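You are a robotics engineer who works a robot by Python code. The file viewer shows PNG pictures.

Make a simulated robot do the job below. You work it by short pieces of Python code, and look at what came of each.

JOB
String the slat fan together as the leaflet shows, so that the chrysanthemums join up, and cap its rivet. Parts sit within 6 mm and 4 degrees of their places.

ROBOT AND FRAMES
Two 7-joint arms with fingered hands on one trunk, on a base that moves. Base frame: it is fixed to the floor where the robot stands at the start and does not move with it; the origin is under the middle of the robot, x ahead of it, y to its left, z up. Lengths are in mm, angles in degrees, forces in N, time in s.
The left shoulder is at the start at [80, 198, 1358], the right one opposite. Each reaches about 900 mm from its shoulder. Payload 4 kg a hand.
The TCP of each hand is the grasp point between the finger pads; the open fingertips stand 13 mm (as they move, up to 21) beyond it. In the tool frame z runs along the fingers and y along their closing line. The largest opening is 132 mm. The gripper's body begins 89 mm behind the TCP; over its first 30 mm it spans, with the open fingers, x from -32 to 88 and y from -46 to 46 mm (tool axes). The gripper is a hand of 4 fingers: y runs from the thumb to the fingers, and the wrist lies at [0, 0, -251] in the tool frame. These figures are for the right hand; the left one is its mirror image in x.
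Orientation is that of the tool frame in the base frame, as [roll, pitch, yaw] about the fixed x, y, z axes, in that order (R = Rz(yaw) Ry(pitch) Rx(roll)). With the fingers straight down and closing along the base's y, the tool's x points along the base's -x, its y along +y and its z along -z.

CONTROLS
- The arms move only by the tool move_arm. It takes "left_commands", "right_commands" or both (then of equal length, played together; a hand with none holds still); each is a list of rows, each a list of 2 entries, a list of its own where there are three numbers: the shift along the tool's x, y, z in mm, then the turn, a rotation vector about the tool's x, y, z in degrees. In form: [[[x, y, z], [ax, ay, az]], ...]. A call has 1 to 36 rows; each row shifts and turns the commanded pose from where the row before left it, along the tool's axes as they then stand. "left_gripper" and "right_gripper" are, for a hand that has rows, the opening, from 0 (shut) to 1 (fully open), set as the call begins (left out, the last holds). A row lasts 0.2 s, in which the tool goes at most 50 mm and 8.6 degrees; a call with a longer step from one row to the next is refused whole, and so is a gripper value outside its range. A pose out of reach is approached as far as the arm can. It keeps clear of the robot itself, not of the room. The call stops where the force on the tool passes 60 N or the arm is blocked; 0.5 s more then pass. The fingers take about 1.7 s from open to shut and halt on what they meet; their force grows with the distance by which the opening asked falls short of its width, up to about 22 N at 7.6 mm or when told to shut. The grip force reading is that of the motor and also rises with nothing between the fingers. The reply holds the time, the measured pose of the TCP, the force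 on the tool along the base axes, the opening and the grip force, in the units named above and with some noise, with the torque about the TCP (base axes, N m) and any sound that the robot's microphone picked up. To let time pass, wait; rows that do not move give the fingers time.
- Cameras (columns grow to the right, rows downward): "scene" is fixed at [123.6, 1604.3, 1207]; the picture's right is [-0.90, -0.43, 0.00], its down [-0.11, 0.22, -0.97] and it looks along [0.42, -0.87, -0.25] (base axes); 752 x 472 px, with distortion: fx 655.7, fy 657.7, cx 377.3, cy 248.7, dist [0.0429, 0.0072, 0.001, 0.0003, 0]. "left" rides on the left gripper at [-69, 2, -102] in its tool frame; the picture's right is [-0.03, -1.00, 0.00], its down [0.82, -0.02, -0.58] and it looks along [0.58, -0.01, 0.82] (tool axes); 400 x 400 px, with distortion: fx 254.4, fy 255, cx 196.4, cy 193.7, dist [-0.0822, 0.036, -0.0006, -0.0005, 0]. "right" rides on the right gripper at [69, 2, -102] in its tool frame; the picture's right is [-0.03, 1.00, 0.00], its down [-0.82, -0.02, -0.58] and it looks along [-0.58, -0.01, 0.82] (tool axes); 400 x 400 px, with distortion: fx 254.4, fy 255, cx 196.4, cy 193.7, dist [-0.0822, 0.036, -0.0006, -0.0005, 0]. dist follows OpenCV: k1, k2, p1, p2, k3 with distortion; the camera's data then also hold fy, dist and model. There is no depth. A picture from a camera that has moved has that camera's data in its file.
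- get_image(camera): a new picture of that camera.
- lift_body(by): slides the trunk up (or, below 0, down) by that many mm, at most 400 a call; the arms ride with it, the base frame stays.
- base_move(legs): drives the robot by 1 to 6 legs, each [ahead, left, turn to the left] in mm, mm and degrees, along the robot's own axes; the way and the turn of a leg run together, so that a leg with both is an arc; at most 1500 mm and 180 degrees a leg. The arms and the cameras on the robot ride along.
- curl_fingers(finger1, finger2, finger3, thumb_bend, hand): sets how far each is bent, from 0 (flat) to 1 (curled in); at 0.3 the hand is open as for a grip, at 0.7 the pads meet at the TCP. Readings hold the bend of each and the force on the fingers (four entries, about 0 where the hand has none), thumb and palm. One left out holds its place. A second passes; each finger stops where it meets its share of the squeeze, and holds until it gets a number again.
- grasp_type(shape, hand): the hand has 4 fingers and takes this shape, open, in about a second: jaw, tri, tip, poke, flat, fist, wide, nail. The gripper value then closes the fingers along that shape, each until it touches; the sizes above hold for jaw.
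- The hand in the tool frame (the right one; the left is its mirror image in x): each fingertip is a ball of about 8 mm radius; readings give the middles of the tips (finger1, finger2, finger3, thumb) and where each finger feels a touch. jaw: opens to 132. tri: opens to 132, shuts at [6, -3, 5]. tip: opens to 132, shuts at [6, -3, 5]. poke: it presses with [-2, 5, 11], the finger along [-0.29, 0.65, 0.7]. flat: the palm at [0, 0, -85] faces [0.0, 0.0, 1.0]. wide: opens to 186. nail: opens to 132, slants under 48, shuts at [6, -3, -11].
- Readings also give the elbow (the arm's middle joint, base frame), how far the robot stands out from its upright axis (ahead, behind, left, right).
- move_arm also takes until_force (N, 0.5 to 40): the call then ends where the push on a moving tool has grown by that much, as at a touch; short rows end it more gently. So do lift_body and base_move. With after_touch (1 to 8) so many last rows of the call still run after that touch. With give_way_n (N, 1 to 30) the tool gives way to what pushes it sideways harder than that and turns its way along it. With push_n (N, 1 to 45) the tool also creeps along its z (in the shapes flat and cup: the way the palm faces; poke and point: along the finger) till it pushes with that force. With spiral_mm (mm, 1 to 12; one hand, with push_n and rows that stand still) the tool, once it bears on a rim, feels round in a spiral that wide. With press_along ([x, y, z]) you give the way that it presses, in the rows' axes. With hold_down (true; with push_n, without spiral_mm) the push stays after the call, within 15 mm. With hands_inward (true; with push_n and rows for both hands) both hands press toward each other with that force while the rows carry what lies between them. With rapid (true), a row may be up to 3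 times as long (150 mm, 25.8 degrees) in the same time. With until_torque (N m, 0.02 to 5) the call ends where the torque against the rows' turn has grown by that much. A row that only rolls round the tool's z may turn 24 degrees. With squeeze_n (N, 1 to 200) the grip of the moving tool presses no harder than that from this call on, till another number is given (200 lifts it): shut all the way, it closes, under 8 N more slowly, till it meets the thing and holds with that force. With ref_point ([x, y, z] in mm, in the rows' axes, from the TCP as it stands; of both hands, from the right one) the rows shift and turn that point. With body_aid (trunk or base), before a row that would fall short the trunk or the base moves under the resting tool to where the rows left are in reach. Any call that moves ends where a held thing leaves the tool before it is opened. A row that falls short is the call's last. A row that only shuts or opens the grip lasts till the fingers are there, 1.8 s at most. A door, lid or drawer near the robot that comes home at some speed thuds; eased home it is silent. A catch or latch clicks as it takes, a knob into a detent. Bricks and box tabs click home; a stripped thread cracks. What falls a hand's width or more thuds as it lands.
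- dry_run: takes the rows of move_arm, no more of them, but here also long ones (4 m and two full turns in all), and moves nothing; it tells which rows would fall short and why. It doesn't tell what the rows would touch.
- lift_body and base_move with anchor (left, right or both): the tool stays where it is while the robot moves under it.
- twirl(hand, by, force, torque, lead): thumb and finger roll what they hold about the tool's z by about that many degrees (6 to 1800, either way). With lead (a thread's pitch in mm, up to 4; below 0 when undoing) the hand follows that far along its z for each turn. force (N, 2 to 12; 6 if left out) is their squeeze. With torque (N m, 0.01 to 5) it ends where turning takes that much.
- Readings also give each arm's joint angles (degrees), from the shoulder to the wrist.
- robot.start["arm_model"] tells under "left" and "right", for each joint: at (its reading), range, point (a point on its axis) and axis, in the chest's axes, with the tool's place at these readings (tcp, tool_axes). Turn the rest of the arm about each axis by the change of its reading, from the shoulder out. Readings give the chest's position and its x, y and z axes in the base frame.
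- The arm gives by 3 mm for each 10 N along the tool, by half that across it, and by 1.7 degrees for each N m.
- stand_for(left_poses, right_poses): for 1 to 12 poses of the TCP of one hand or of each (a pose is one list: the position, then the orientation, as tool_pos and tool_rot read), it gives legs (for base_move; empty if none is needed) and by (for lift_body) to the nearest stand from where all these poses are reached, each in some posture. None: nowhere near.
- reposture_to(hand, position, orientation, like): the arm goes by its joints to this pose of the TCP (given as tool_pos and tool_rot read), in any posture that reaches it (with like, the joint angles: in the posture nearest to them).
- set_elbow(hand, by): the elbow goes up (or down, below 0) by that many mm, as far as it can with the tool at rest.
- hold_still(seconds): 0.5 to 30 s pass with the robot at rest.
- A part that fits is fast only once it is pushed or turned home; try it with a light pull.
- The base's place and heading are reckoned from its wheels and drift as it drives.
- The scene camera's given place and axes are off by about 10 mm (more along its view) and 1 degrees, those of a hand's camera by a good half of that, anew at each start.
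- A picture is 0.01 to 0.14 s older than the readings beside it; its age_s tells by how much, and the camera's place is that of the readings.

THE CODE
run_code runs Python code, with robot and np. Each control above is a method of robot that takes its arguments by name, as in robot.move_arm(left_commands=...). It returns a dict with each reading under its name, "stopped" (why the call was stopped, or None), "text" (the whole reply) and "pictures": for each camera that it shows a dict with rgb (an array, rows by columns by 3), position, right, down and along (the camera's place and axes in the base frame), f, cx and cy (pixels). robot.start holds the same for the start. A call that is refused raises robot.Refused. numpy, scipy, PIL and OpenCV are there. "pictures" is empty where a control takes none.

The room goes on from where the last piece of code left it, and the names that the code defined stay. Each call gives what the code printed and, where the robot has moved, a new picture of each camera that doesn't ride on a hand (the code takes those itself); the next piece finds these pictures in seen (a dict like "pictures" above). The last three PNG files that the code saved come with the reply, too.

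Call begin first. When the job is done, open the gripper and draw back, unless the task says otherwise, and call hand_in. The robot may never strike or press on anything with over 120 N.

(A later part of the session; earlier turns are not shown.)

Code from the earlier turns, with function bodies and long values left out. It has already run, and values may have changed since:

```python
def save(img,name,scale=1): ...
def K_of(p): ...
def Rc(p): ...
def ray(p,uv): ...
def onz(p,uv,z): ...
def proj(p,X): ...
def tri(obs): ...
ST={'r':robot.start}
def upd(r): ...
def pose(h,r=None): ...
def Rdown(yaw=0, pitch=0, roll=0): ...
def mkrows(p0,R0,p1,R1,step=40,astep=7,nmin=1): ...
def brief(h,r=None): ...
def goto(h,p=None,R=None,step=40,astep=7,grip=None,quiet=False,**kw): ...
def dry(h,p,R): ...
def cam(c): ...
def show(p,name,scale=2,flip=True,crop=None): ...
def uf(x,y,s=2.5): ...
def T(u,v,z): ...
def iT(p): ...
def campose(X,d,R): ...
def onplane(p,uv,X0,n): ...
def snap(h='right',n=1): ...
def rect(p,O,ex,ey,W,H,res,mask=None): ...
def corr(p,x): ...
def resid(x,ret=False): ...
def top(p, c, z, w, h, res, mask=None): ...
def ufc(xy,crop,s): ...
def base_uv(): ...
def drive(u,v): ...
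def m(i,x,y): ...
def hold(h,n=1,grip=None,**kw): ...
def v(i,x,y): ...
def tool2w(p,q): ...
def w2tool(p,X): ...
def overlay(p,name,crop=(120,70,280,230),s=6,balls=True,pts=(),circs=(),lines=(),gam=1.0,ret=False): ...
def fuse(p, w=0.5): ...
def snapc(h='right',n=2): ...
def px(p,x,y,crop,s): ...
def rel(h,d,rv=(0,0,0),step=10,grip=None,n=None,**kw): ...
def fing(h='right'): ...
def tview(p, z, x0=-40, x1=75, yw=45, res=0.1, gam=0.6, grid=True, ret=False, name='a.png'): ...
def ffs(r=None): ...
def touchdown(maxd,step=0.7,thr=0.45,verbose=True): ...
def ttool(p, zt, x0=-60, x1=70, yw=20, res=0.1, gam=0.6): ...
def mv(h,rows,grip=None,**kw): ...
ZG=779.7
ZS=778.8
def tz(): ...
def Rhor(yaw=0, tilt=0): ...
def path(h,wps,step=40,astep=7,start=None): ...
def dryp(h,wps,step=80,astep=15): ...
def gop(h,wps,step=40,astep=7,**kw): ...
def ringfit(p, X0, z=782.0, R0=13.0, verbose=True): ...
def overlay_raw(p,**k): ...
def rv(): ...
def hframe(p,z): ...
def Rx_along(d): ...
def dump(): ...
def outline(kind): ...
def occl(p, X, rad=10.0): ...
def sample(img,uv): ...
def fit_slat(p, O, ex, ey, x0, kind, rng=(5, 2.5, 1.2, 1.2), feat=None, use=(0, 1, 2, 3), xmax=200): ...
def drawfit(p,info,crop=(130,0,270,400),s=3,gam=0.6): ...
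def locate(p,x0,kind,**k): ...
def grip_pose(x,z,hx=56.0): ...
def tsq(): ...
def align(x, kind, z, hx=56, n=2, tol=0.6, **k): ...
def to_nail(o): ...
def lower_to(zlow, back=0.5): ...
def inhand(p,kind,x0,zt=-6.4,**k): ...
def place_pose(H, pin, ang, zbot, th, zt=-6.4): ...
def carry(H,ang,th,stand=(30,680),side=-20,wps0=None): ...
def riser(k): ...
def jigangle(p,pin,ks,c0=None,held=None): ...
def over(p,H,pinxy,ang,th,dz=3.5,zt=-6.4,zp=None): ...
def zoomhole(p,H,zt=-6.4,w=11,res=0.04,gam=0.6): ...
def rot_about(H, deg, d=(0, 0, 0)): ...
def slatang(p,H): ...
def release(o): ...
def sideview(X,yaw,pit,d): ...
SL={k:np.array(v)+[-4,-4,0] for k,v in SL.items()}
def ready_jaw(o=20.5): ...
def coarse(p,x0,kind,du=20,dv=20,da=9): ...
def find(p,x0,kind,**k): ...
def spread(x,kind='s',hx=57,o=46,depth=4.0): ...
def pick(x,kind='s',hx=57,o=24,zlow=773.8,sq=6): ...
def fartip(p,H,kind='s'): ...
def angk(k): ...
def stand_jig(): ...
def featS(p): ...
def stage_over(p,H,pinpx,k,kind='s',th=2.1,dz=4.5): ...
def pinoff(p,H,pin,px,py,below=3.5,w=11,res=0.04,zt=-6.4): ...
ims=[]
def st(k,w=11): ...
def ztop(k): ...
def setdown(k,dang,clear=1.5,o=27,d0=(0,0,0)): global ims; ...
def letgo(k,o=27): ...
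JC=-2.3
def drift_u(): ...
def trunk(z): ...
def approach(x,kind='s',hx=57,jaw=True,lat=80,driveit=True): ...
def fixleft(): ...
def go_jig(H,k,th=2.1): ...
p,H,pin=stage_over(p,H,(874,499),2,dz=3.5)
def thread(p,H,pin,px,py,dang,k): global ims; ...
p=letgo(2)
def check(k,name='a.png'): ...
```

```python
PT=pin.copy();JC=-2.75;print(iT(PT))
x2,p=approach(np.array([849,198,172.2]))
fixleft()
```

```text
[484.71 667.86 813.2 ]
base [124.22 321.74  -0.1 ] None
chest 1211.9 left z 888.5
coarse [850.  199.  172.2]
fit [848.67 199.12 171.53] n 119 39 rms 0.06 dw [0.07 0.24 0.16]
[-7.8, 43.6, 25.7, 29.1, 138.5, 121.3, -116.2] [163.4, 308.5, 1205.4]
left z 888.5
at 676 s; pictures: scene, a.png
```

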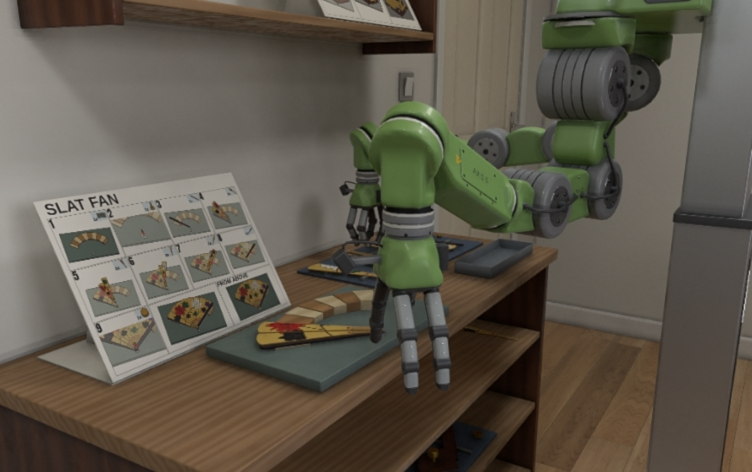

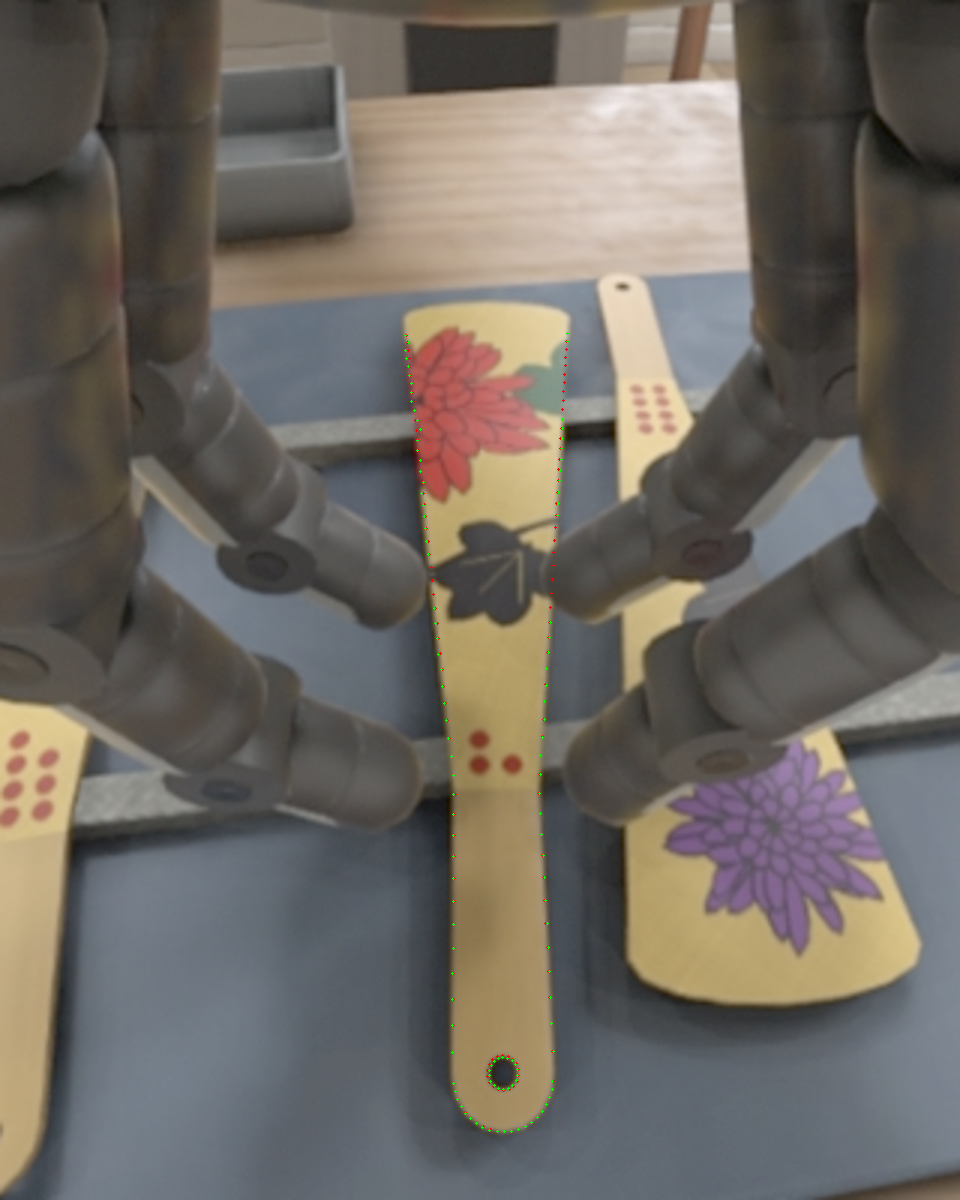

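```python
def spread(x,kind='s',hx=57,o=46,depth=4.0,dy=0):
    x,p,info=align(x,kind,799,hx=hx,n=3,tol=0.8)
    p=snapc(n=1);z=p['tp'][2]-15;d=z-(ZS-depth)
    rel('right',[0,dy,d-3],step=3)
    for i in range(3):
        rel('right',[0,0,1.0])
        if ffs().max()>0.6: print('  touch');break
    tsq()
    hold('right',1,(o-14)/132,squeeze_n=6);hold('right',1,o/132);tsq()
    rel('right',[0,-dy,-25],step=8)
    p=snapc(n=2);x,info=locate(p,x,kind,rng=(3,1.5,1.2))
    tview(p,ZS,x0=-160,x1=72,yw=90,res=0.3,gam=0.8,name='c.png');return x,p
SL[3],p=spread(x2,dy=1.1,o=49)
H,p,info=pick(SL[3])
save(drawfit(p,info,crop=(60,0,340,400),s=2),'a.png')
```

```text
fit [848.72 199.08 171.53] n 119 39 rms 0.06 dw [0.06 0.23 0.16]
  corr [-0.39 -1.31 15.99] [-0.19 -0.15  0.67]
fit [849.13 200.79 171.49] n 119 39 rms 0.05 dw [0.03 0.2  0.17]
  corr [ 0.1  -1.17 -0.7 ] [-0.12 -0.13  0.19]
fit [849.16 199.95 171.51] n 119 39 rms 0.09 dw [0.   0.21 0.21]
  corr [ 0.86  0.59 -0.13] [ 0.2   0.26 -0.29]
  tp [793.34 206.52 788.9 ] ff [0. 0. 0. 0. 0. 0.] open 20.3 touch None
  tp [793.34 206.52 789.  ] ff [0.  0.1 0.1 0.  0.1 0.1] open 48.1 touch None
fit [849.33 200.09 171.63] n 124 39 rms 0.07 dw [0.07 0.23 0.16]
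fit [849.41 200.12 171.63] n 117 39 rms 0.06 dw [0.06 0.25 0.18]
  corr [-0.16  0.19 28.27] [-0.05 -0.1   0.2 ]
fit [849.1  201.   171.56] n 128 39 rms 0.08 dw [0.02 0.21 0.17]
  corr [ 0.28 -0.38  0.36] [-0.11 -0.14  0.21]
  lowered to 773.8 hit True
  tp [794.12 208.43 771.1 ] ff [0.1 0.1 0.6 0.1 0.7 0. ] open 23.5 touch [None, None, [-18.5, -36.1, -7.6], [17.9, -35.7, -6.4]]
  backed to 774.8
  tp [794.45 208.17 771.  ] ff [0.  0.  0.1 0.  0.2 0.1] open 23.6 touch None
  z 770.6936248053636
fit [849.05 200.06 171.6 ] n 127 39 rms 0.07 dw [0.04 0.2  0.16]
  slat in tool [56.1  -0.65 -7.99]
  tp [794.69 209.51 771.1 ] ff [4.7 5.9 5.9 0.  2.5 0. ] open 14.5 touch [[19.4, 8.7, -5.4], [-19.3, 10.9, -6.8], [-19.3, -11.2, -6.7], [20.1, -7.8, -4.8]]
t 702.0
  tp [793.47 207.95 781.8 ] ff [4.2 5.8 6.9 0.  2.  0. ] open 13.7 touch [[18.8, 7.8, -5.2], [-19.6, 11.6, -5.0], [-20.2, -11.5, -5.8], [19.9, -8.4, -5.0]]
in hand [ 55.46  -1.38 179.08] n 108 39 rms 0.08 dw [0.03 0.18 0.13]
at 704 s; pictures: scene, c.png, a.png
```

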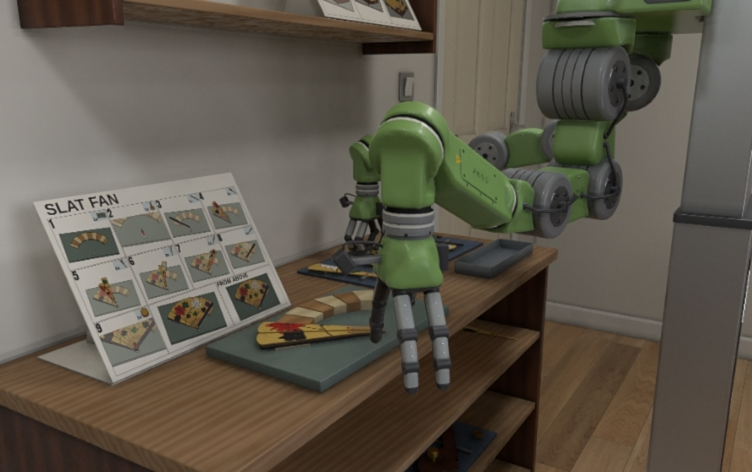

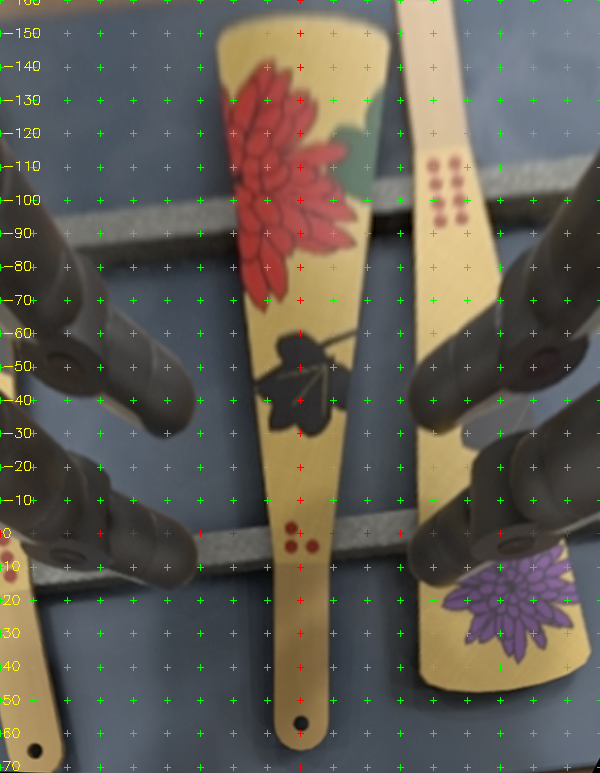

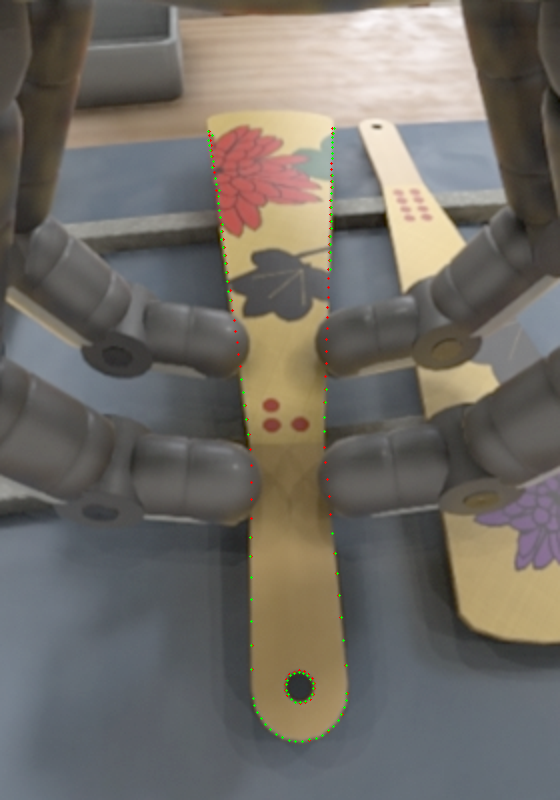

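```python
p=go_jig(H,3)
```

```text
tp [634.33 335.61 847.9 ] ff [6.3 6.5 8.4 0.1 2.5 0. ] open 13.2 touch [[15.5, 7.3, -5.3], [-20.3, 11.3, -4.6], [-21.3, -11.4, -4.3], [19.5, -9.1, -4.6]]
base [ 28.11 671.23  -0.6 ] None
  tp [531.67 703.14 817.3 ] ff [6.8 6.6 7.  0.  2.9 0.1] open 12.9 touch [[16.7, 6.7, -5.4], [-20.0, 10.3, -4.7], [-21.2, -10.6, -4.0], [19.8, -9.0, -4.8]]
t 713.6
at 714 s; pictures: scene, b.png, a.png
```

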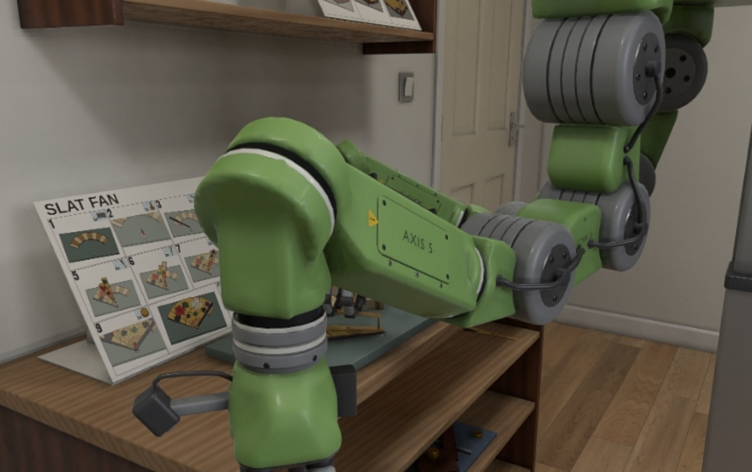

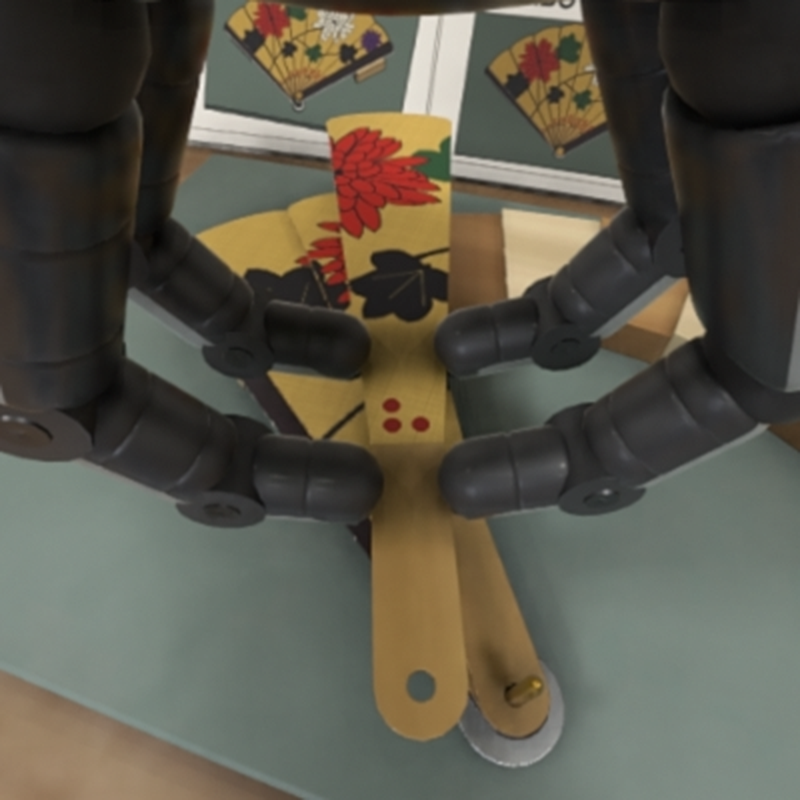

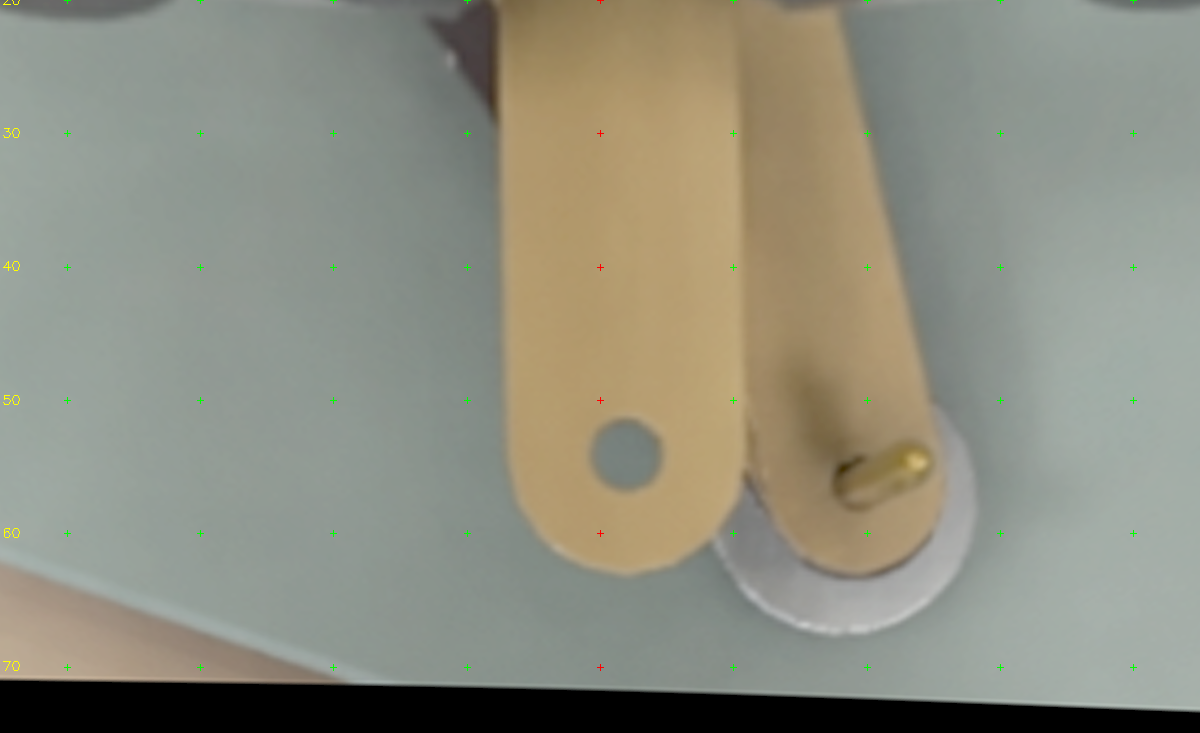

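```python
p,H,pin=stage_over(p,H,(915,460),3,dz=3.5)
```

```text
in hand [ 55.38  -1.65 178.94] n 76 39 rms 0.05 dw [-0.01  0.12  0.05]
move [ -0.88 -22.06   5.68] [-0.    0.28  0.09]
  tp [538.71 682.74 812.7 ] ff [6.8 6.6 6.9 0.  2.9 0.1] open 12.9 touch [[17.2, 6.7, -5.2], [-19.6, 11.5, -5.1], [-20.3, -11.3, -4.4], [20.2, -9.1, -4.9]]
slat 17.16 jig [(4, 17, np.float64(-2.8), np.float64(0.9)), (5, 10, np.float64(-2.65), np.float64(3.0))] pin in tool [55.44 -1.36  0.58] t 716.0
at 716 s; pictures: scene, a.png, b.png
```

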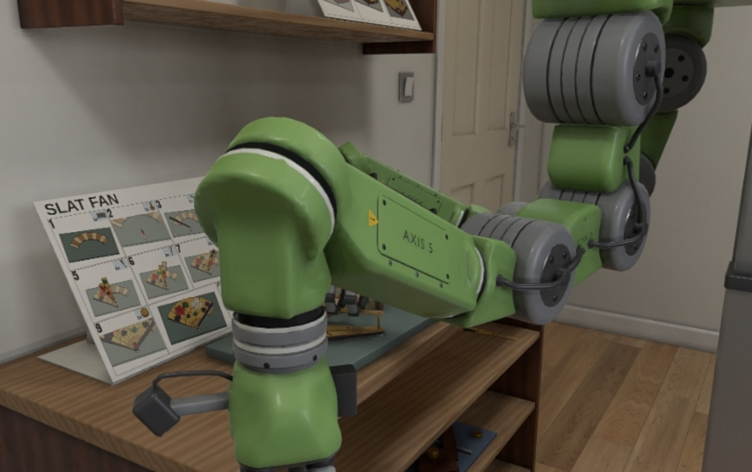

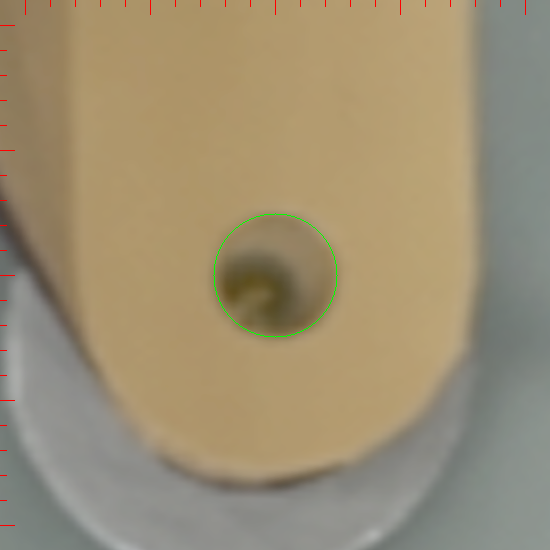

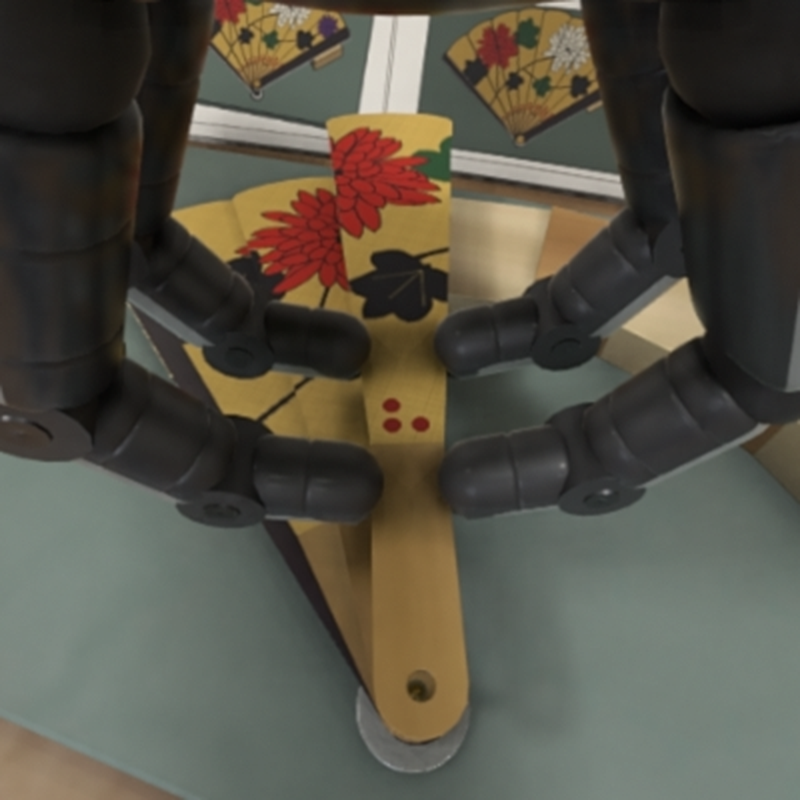

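```python
p=thread(p,H,pin,252,295,0.15,3)
```

```text
pin offset [-0.39  0.72]
  tp [537.78 682.12 806.6 ] ff [6.9 6.5 6.9 0.  2.9 0. ] open 12.9 touch [[16.3, 6.8, -5.0], [-20.3, 10.3, -5.2], [-19.9, -10.5, -4.4], [19.5, -9.2, -5.1]]
slat 17.17 jig [(4, 17, -3.0, 3.7), (5, 13, -2.8, 2.8)] pin [54.82 -1.9  -5.59] F [0.16, -0.13, -0.11] t 718.1
  tp [538.69 683.75 802.6 ] ff [6.8 6.7 6.9 0.  3.  0. ] open 12.9 touch [[17.0, 7.0, -4.6], [-20.3, 10.6, -4.9], [-19.7, -11.3, -4.3], [19.6, -8.6, -5.2]]
slat 17.13 jig [(4, 17, -2.7, 5.0), (5, 14, -2.65, 2.9)] pin [55.25 -3.03 -9.81] F [0.18, -0.05, 0.37] t 719.7
at 720 s; pictures: scene, a.png, b.png
```

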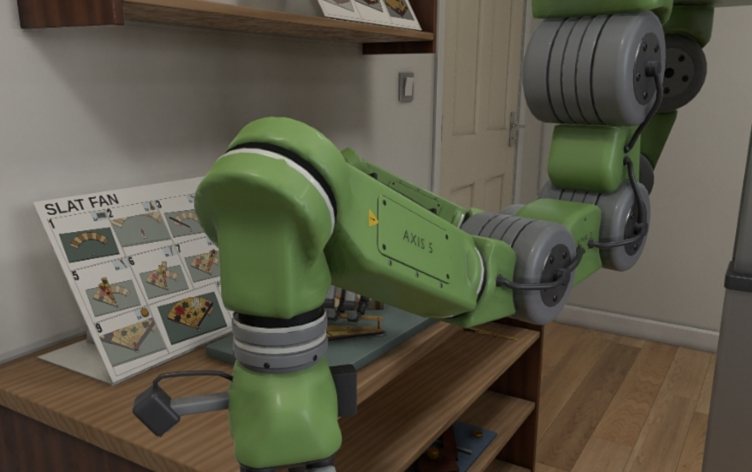

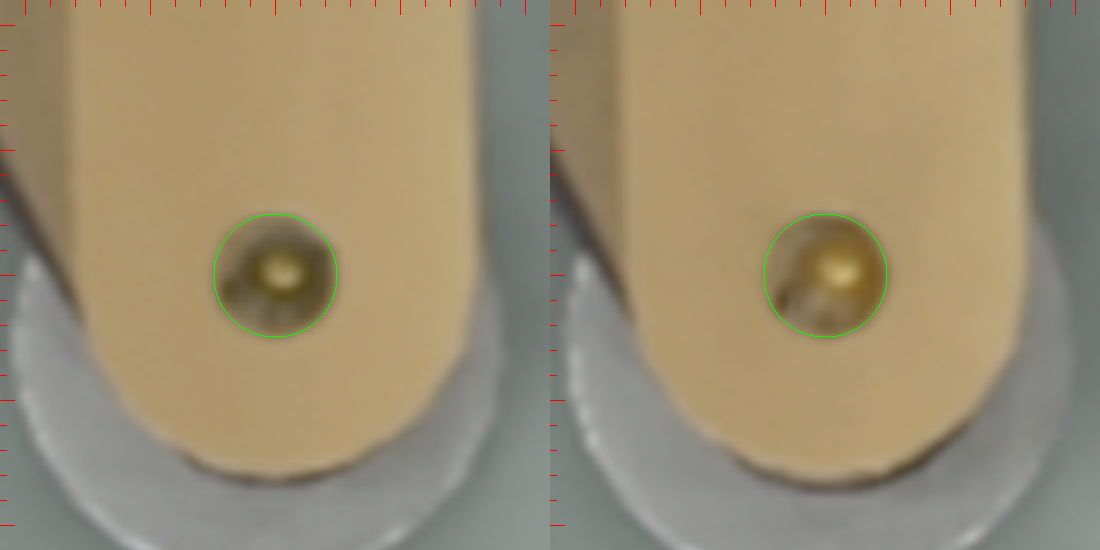

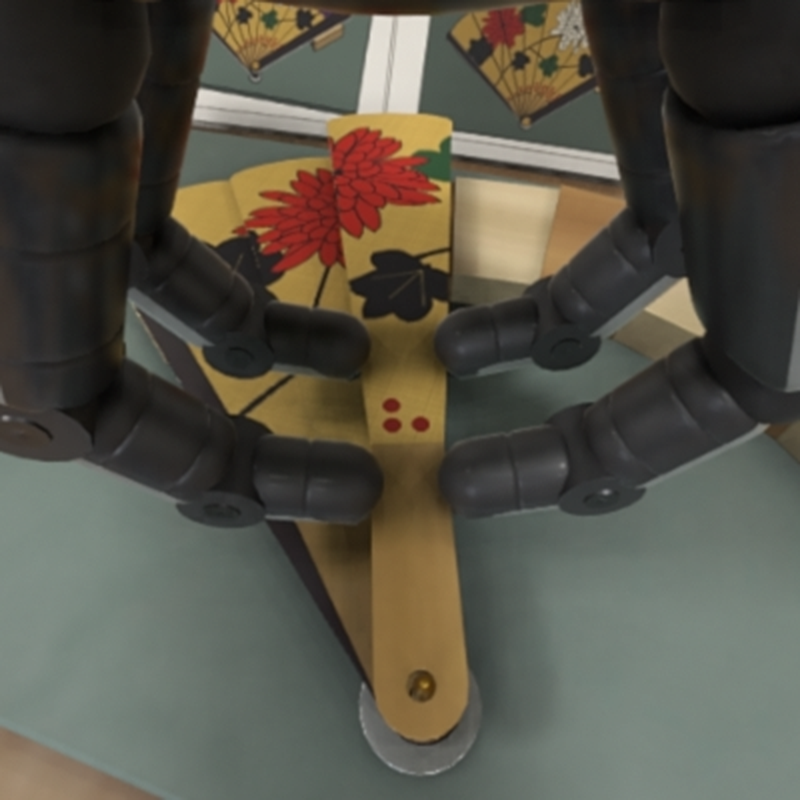

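```python
p=setdown(3,0.1,d0=(0,-0.3,0))
p=letgo(3)
```

```text
tp [537.54 682.4  792.7 ] ff [7.3 6.3 7.1 0.  3.4 0. ] open 13.5 touch [[16.1, 6.4, -5.4], [-20.9, 10.6, -6.2], [-19.9, -11.1, -4.4], [20.0, -8.6, -5.1]]
slat 17.16 jig [(4, 17, -3.0, 8.4), (5, 17, -2.95, 2.9)] pin [ 55.6   -1.64 -20.09] F [-0.19, 0.04, -0.16] t 722.4
  tp [538.65 683.24 789.5 ] ff [7.6 6.5 7.1 0.  3.2 0.1] open 13.5 touch [[16.8, 7.0, -5.0], [-20.7, 11.3, -5.3], [-20.1, -11.0, -5.3], [19.7, -9.1, -4.5]]
slat 17.1 jig [(4, 17, -2.5, 9.0), (5, 17, -2.4, 2.7)] pin [ 56.02  -2.94 -23.39] F [0.09, 0.11, 0.11] t 723.9
  tp [538.65 683.24 789.4 ] ff [0.1 0.1 0.  0.1 0.  0. ] open 25.2 touch None
  tp [538.65 683.24 789.4 ] ff [0.1 0.  0.  0.  0.1 0. ] open 25.2 touch None
slat 17.16 jig [(4, 17, -2.5, 8.8), (5, 17, -2.4, 2.7)] pin [ 56.01  -2.89 -23.45] F [-0.17, -0.19, -0.25] t 726.6
at 730 s; pictures: scene, b.png, a.png
```

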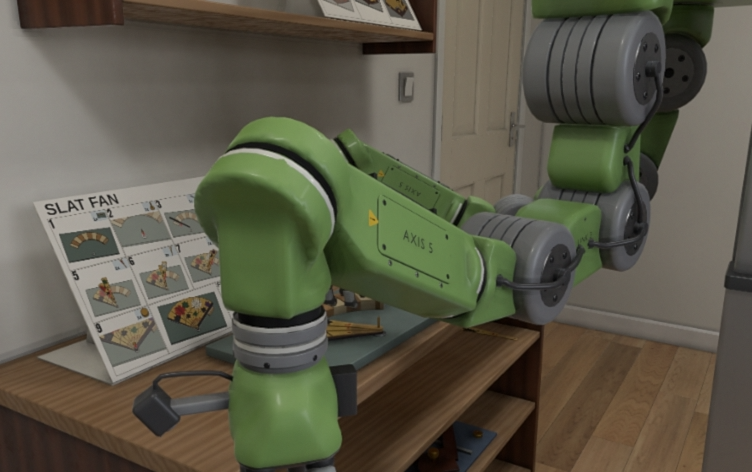

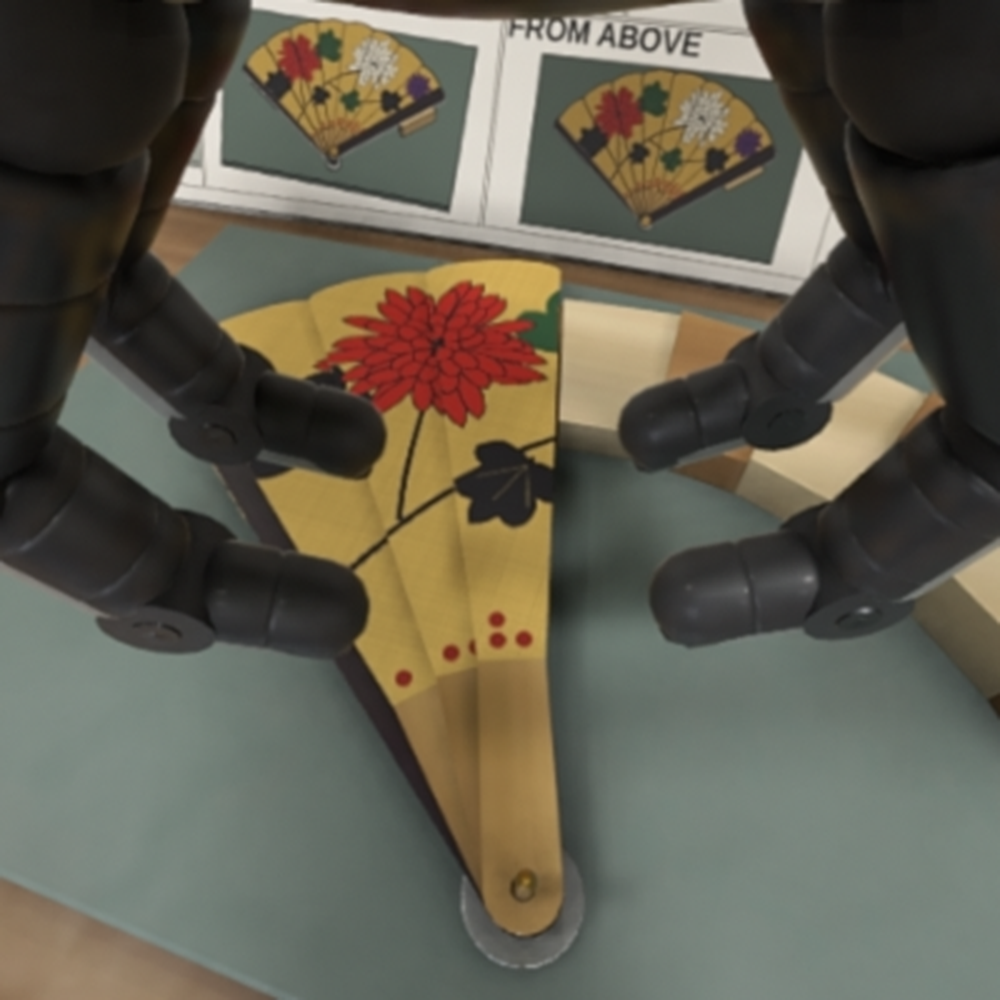

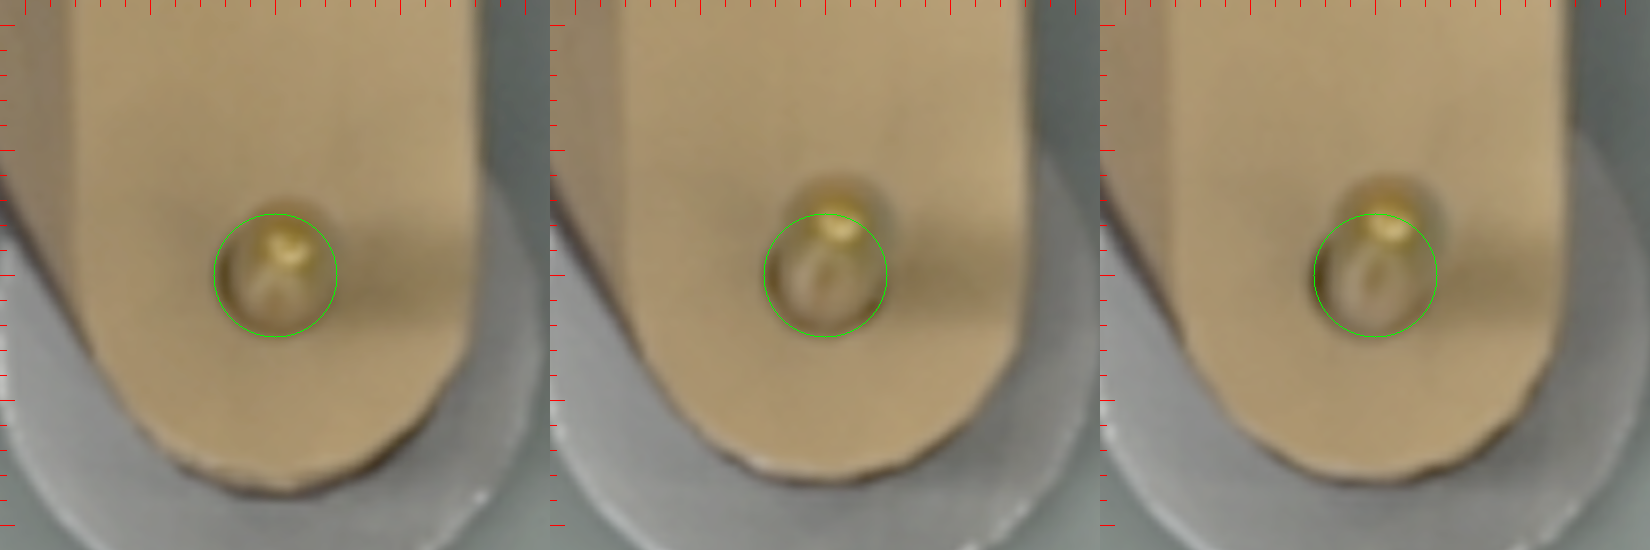

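```python
PT=pin.copy();JC=-2.7;print(iT(PT))
goto('right',T(base_uv()[0]+530,base_uv()[1]-80,870),Rdown(-7,0),quiet=True)
drive(105+drift_u(),200)
to_nail(20)
goto('right',T(690,-5,840),Rdown(-7,0),quiet=True)
trunk(1230)
p=snapc(n=2);XG1,info=find(p,[632,-19,4.5],'g')
save(drawfit(p,info,crop=(0,0,400,400),s=2),'a.png')
```

```text
[485.63 665.17 813.2 ]
base [102.8  212.21  -0.6 ] None
chest 1220.3 left z 889.0
coarse [625.5  -19.     3.75]
fit [623.28 -18.69   3.83] n 108 27 rms 0.20 dw [-0.19  0.28  0.22]
at 741 s; pictures: scene, a.png
```

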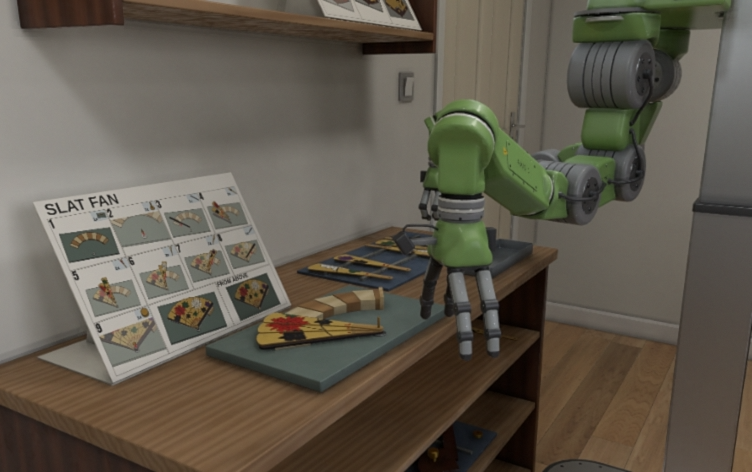

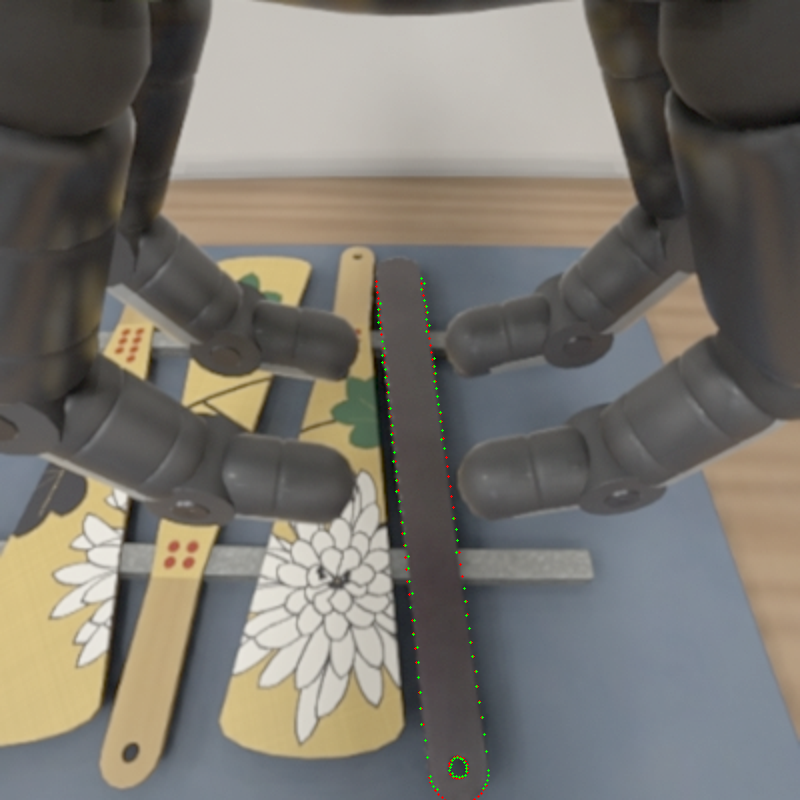

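```python
p=snapc(n=2);print(iT(p['tp']),p['tR'].as_euler('xyz',degrees=True));show(p,'b.png',2.5);tview(p,ZS,x0=-200,x1=72,yw=120,res=0.3,gam=0.8,name='c.png')
```

```text
[690.72  -5.48 839.76] [-179.98    0.04  173.2 ]
at 741 s; pictures: scene, b.png, c.png
```

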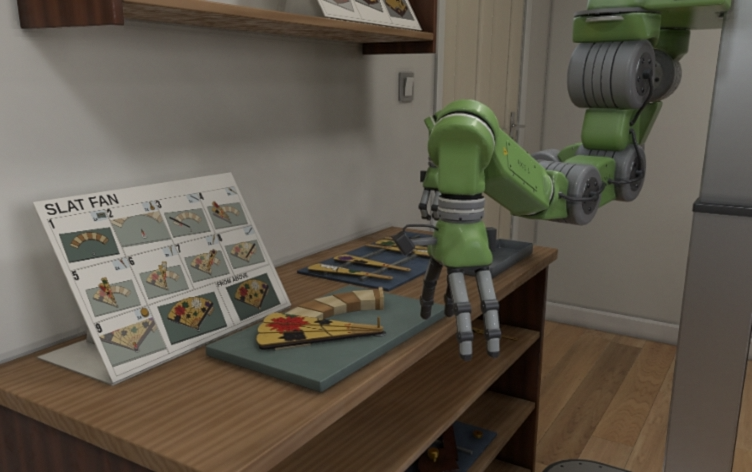

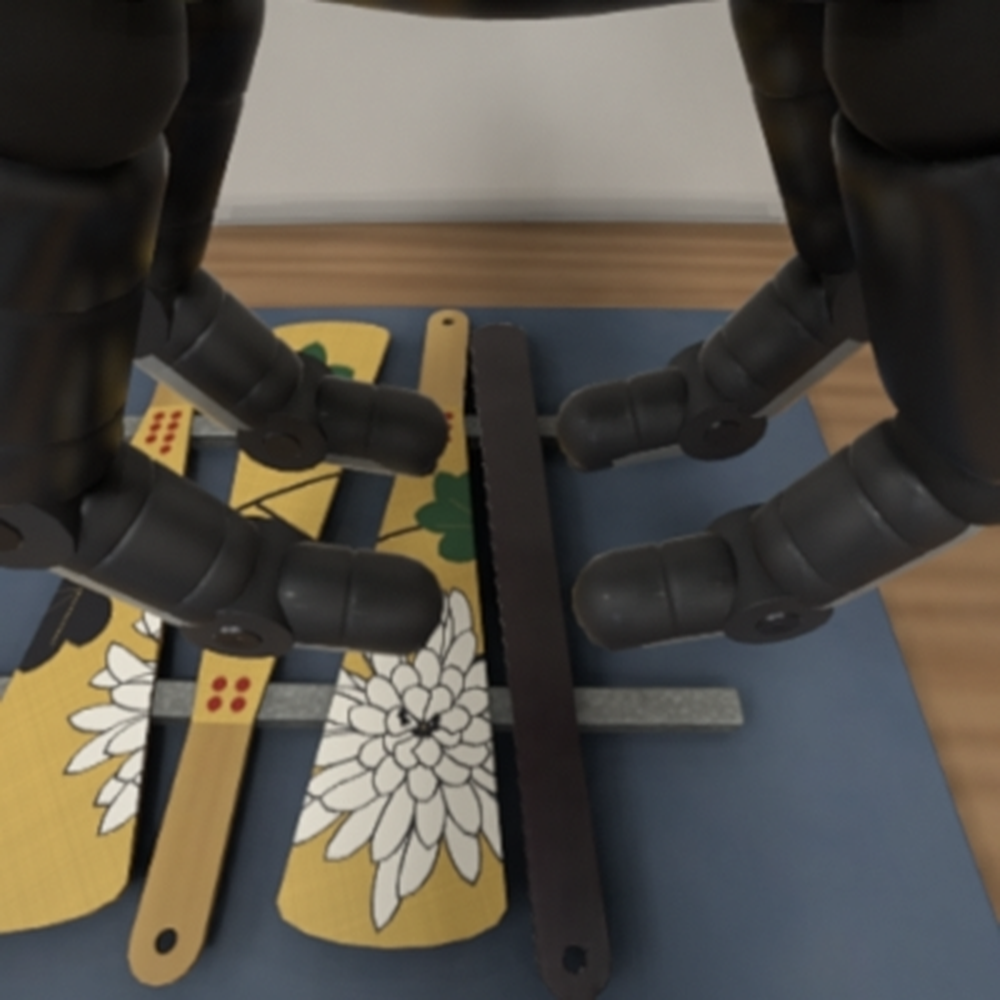

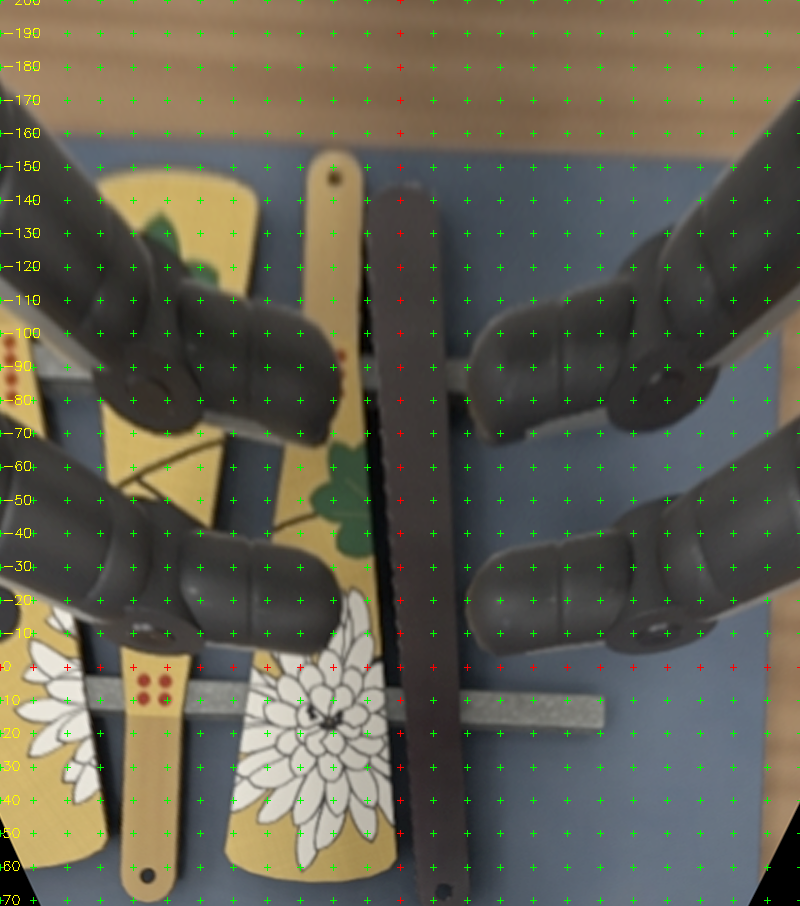

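```python
hold('right',1,0.0,squeeze_n=2);upd(robot.hold_still(seconds=1.0));tsq()
pos,R=grip_pose(XG1,790,hx=105)
print(iT(pos),dry('right',pos-[0,0,16],R)[:100])
goto('right',pos+[0,0,15],R,step=20,quiet=True);goto('right',pos,R,step=8,quiet=True)
p=snapc(n=2);tsq();print(iT(p['tp']))
show(p,'b.png',2.5);tview(p,ZG,x0=-120,x1=72,yw=60,res=0.2,gam=0.7,name='c.png')
```

```text
tp [690.93  -5.54 839.3 ] ff [0.  0.1 0.1 0.  0.  0.1] open 0.0 touch None
[728.   -11.07 790.  ] every row is in reach
right fingertips at the last pose, as now bent (base frame): [[703.0, -90.0, 7
  tp [729.37  -9.28 791.2 ] ff [0.  0.1 0.  0.  0.  0. ] open 0.0 touch None
[729.1   -9.71 791.15]
at 746 s; pictures: scene, b.png, c.png
```

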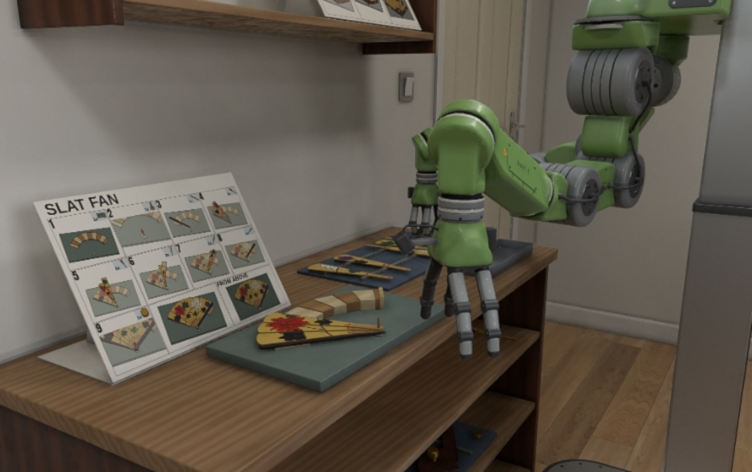

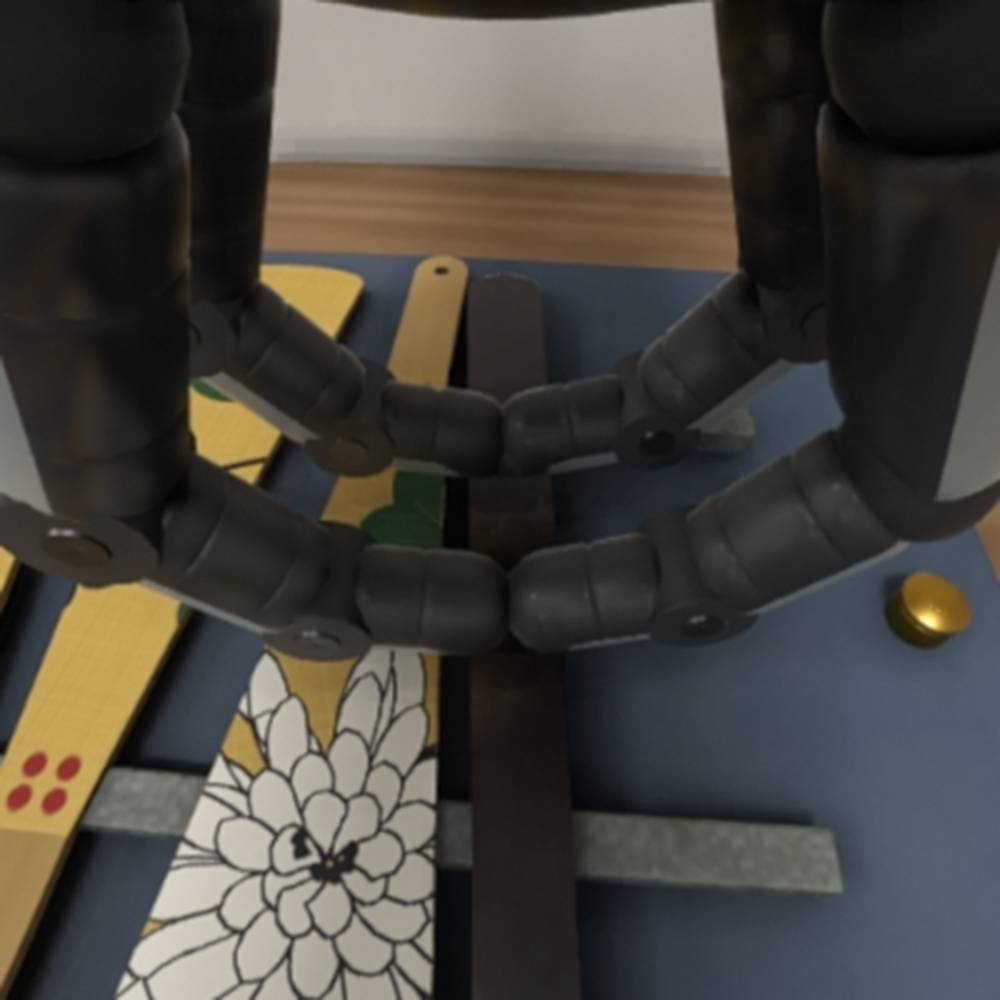

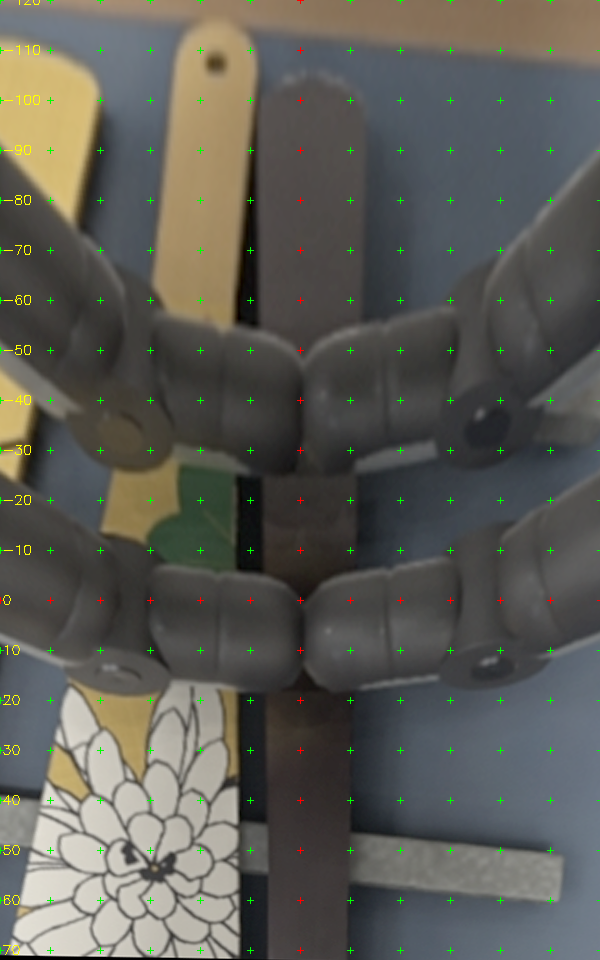

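```python
rel('right',[0,-1,9],rv=(-3,0,0),step=4)
p=snapc(n=1);print(iT(p['tp']))
touchdown(8,step=0.7,thr=0.45)
p=snapc(n=2);tsq();print(iT(p['tp']),ST['r']['right_mean force'])
show(p,'b.png',2.5)
```

```text
[729.35 -10.43 782.23]
0 [722.6, -99.2, 782.0] [0.  0.  0.1 0.  0.1 0. ] None
1 [723.3, -99.4, 780.1] [0.1 0.  0.  0.1 0.  0.1] None
2 [723.8, -101.5, 780.1] [0.  0.1 0.1 0.1 0.  0. ] None
3 [722.8, -99.4, 780.4] [0.  0.1 0.  0.  0.  0. ] None
4 [723.4, -98.6, 778.1] [0.1 0.  0.  0.  0.1 0. ] None
5 [722.3, -98.2, 778.2] [0.1 0.  0.1 0.1 0.  0. ] None
6 [723.0, -99.6, 779.0] [0.1 0.  0.  0.1 0.1 0.1] None
7 [723.6, -99.3, 777.0] [0. 0. 0. 0. 0. 0.] None
8 [723.8, -99.3, 776.6] [0.  0.  0.1 0.  0.  0. ] None
9 [723.1, -98.8, 776.5] [0.  0.  0.  0.1 0.  0. ] None
10 [723.3, -98.8, 776.5] [0.  0.1 0.  0.  0.  0. ] None
11 [722.7, -99.0, 775.5] [0.  0.  0.  0.  0.  0.1] None
  tp [729.48 -10.17 775.4 ] ff [0.1 0.  0.  0.  0.  0. ] open 0.0 touch None
[729.56 -10.53 776.4 ] [-1.04, -0.74, 5.01]
at 754 s; pictures: scene, b.png
```

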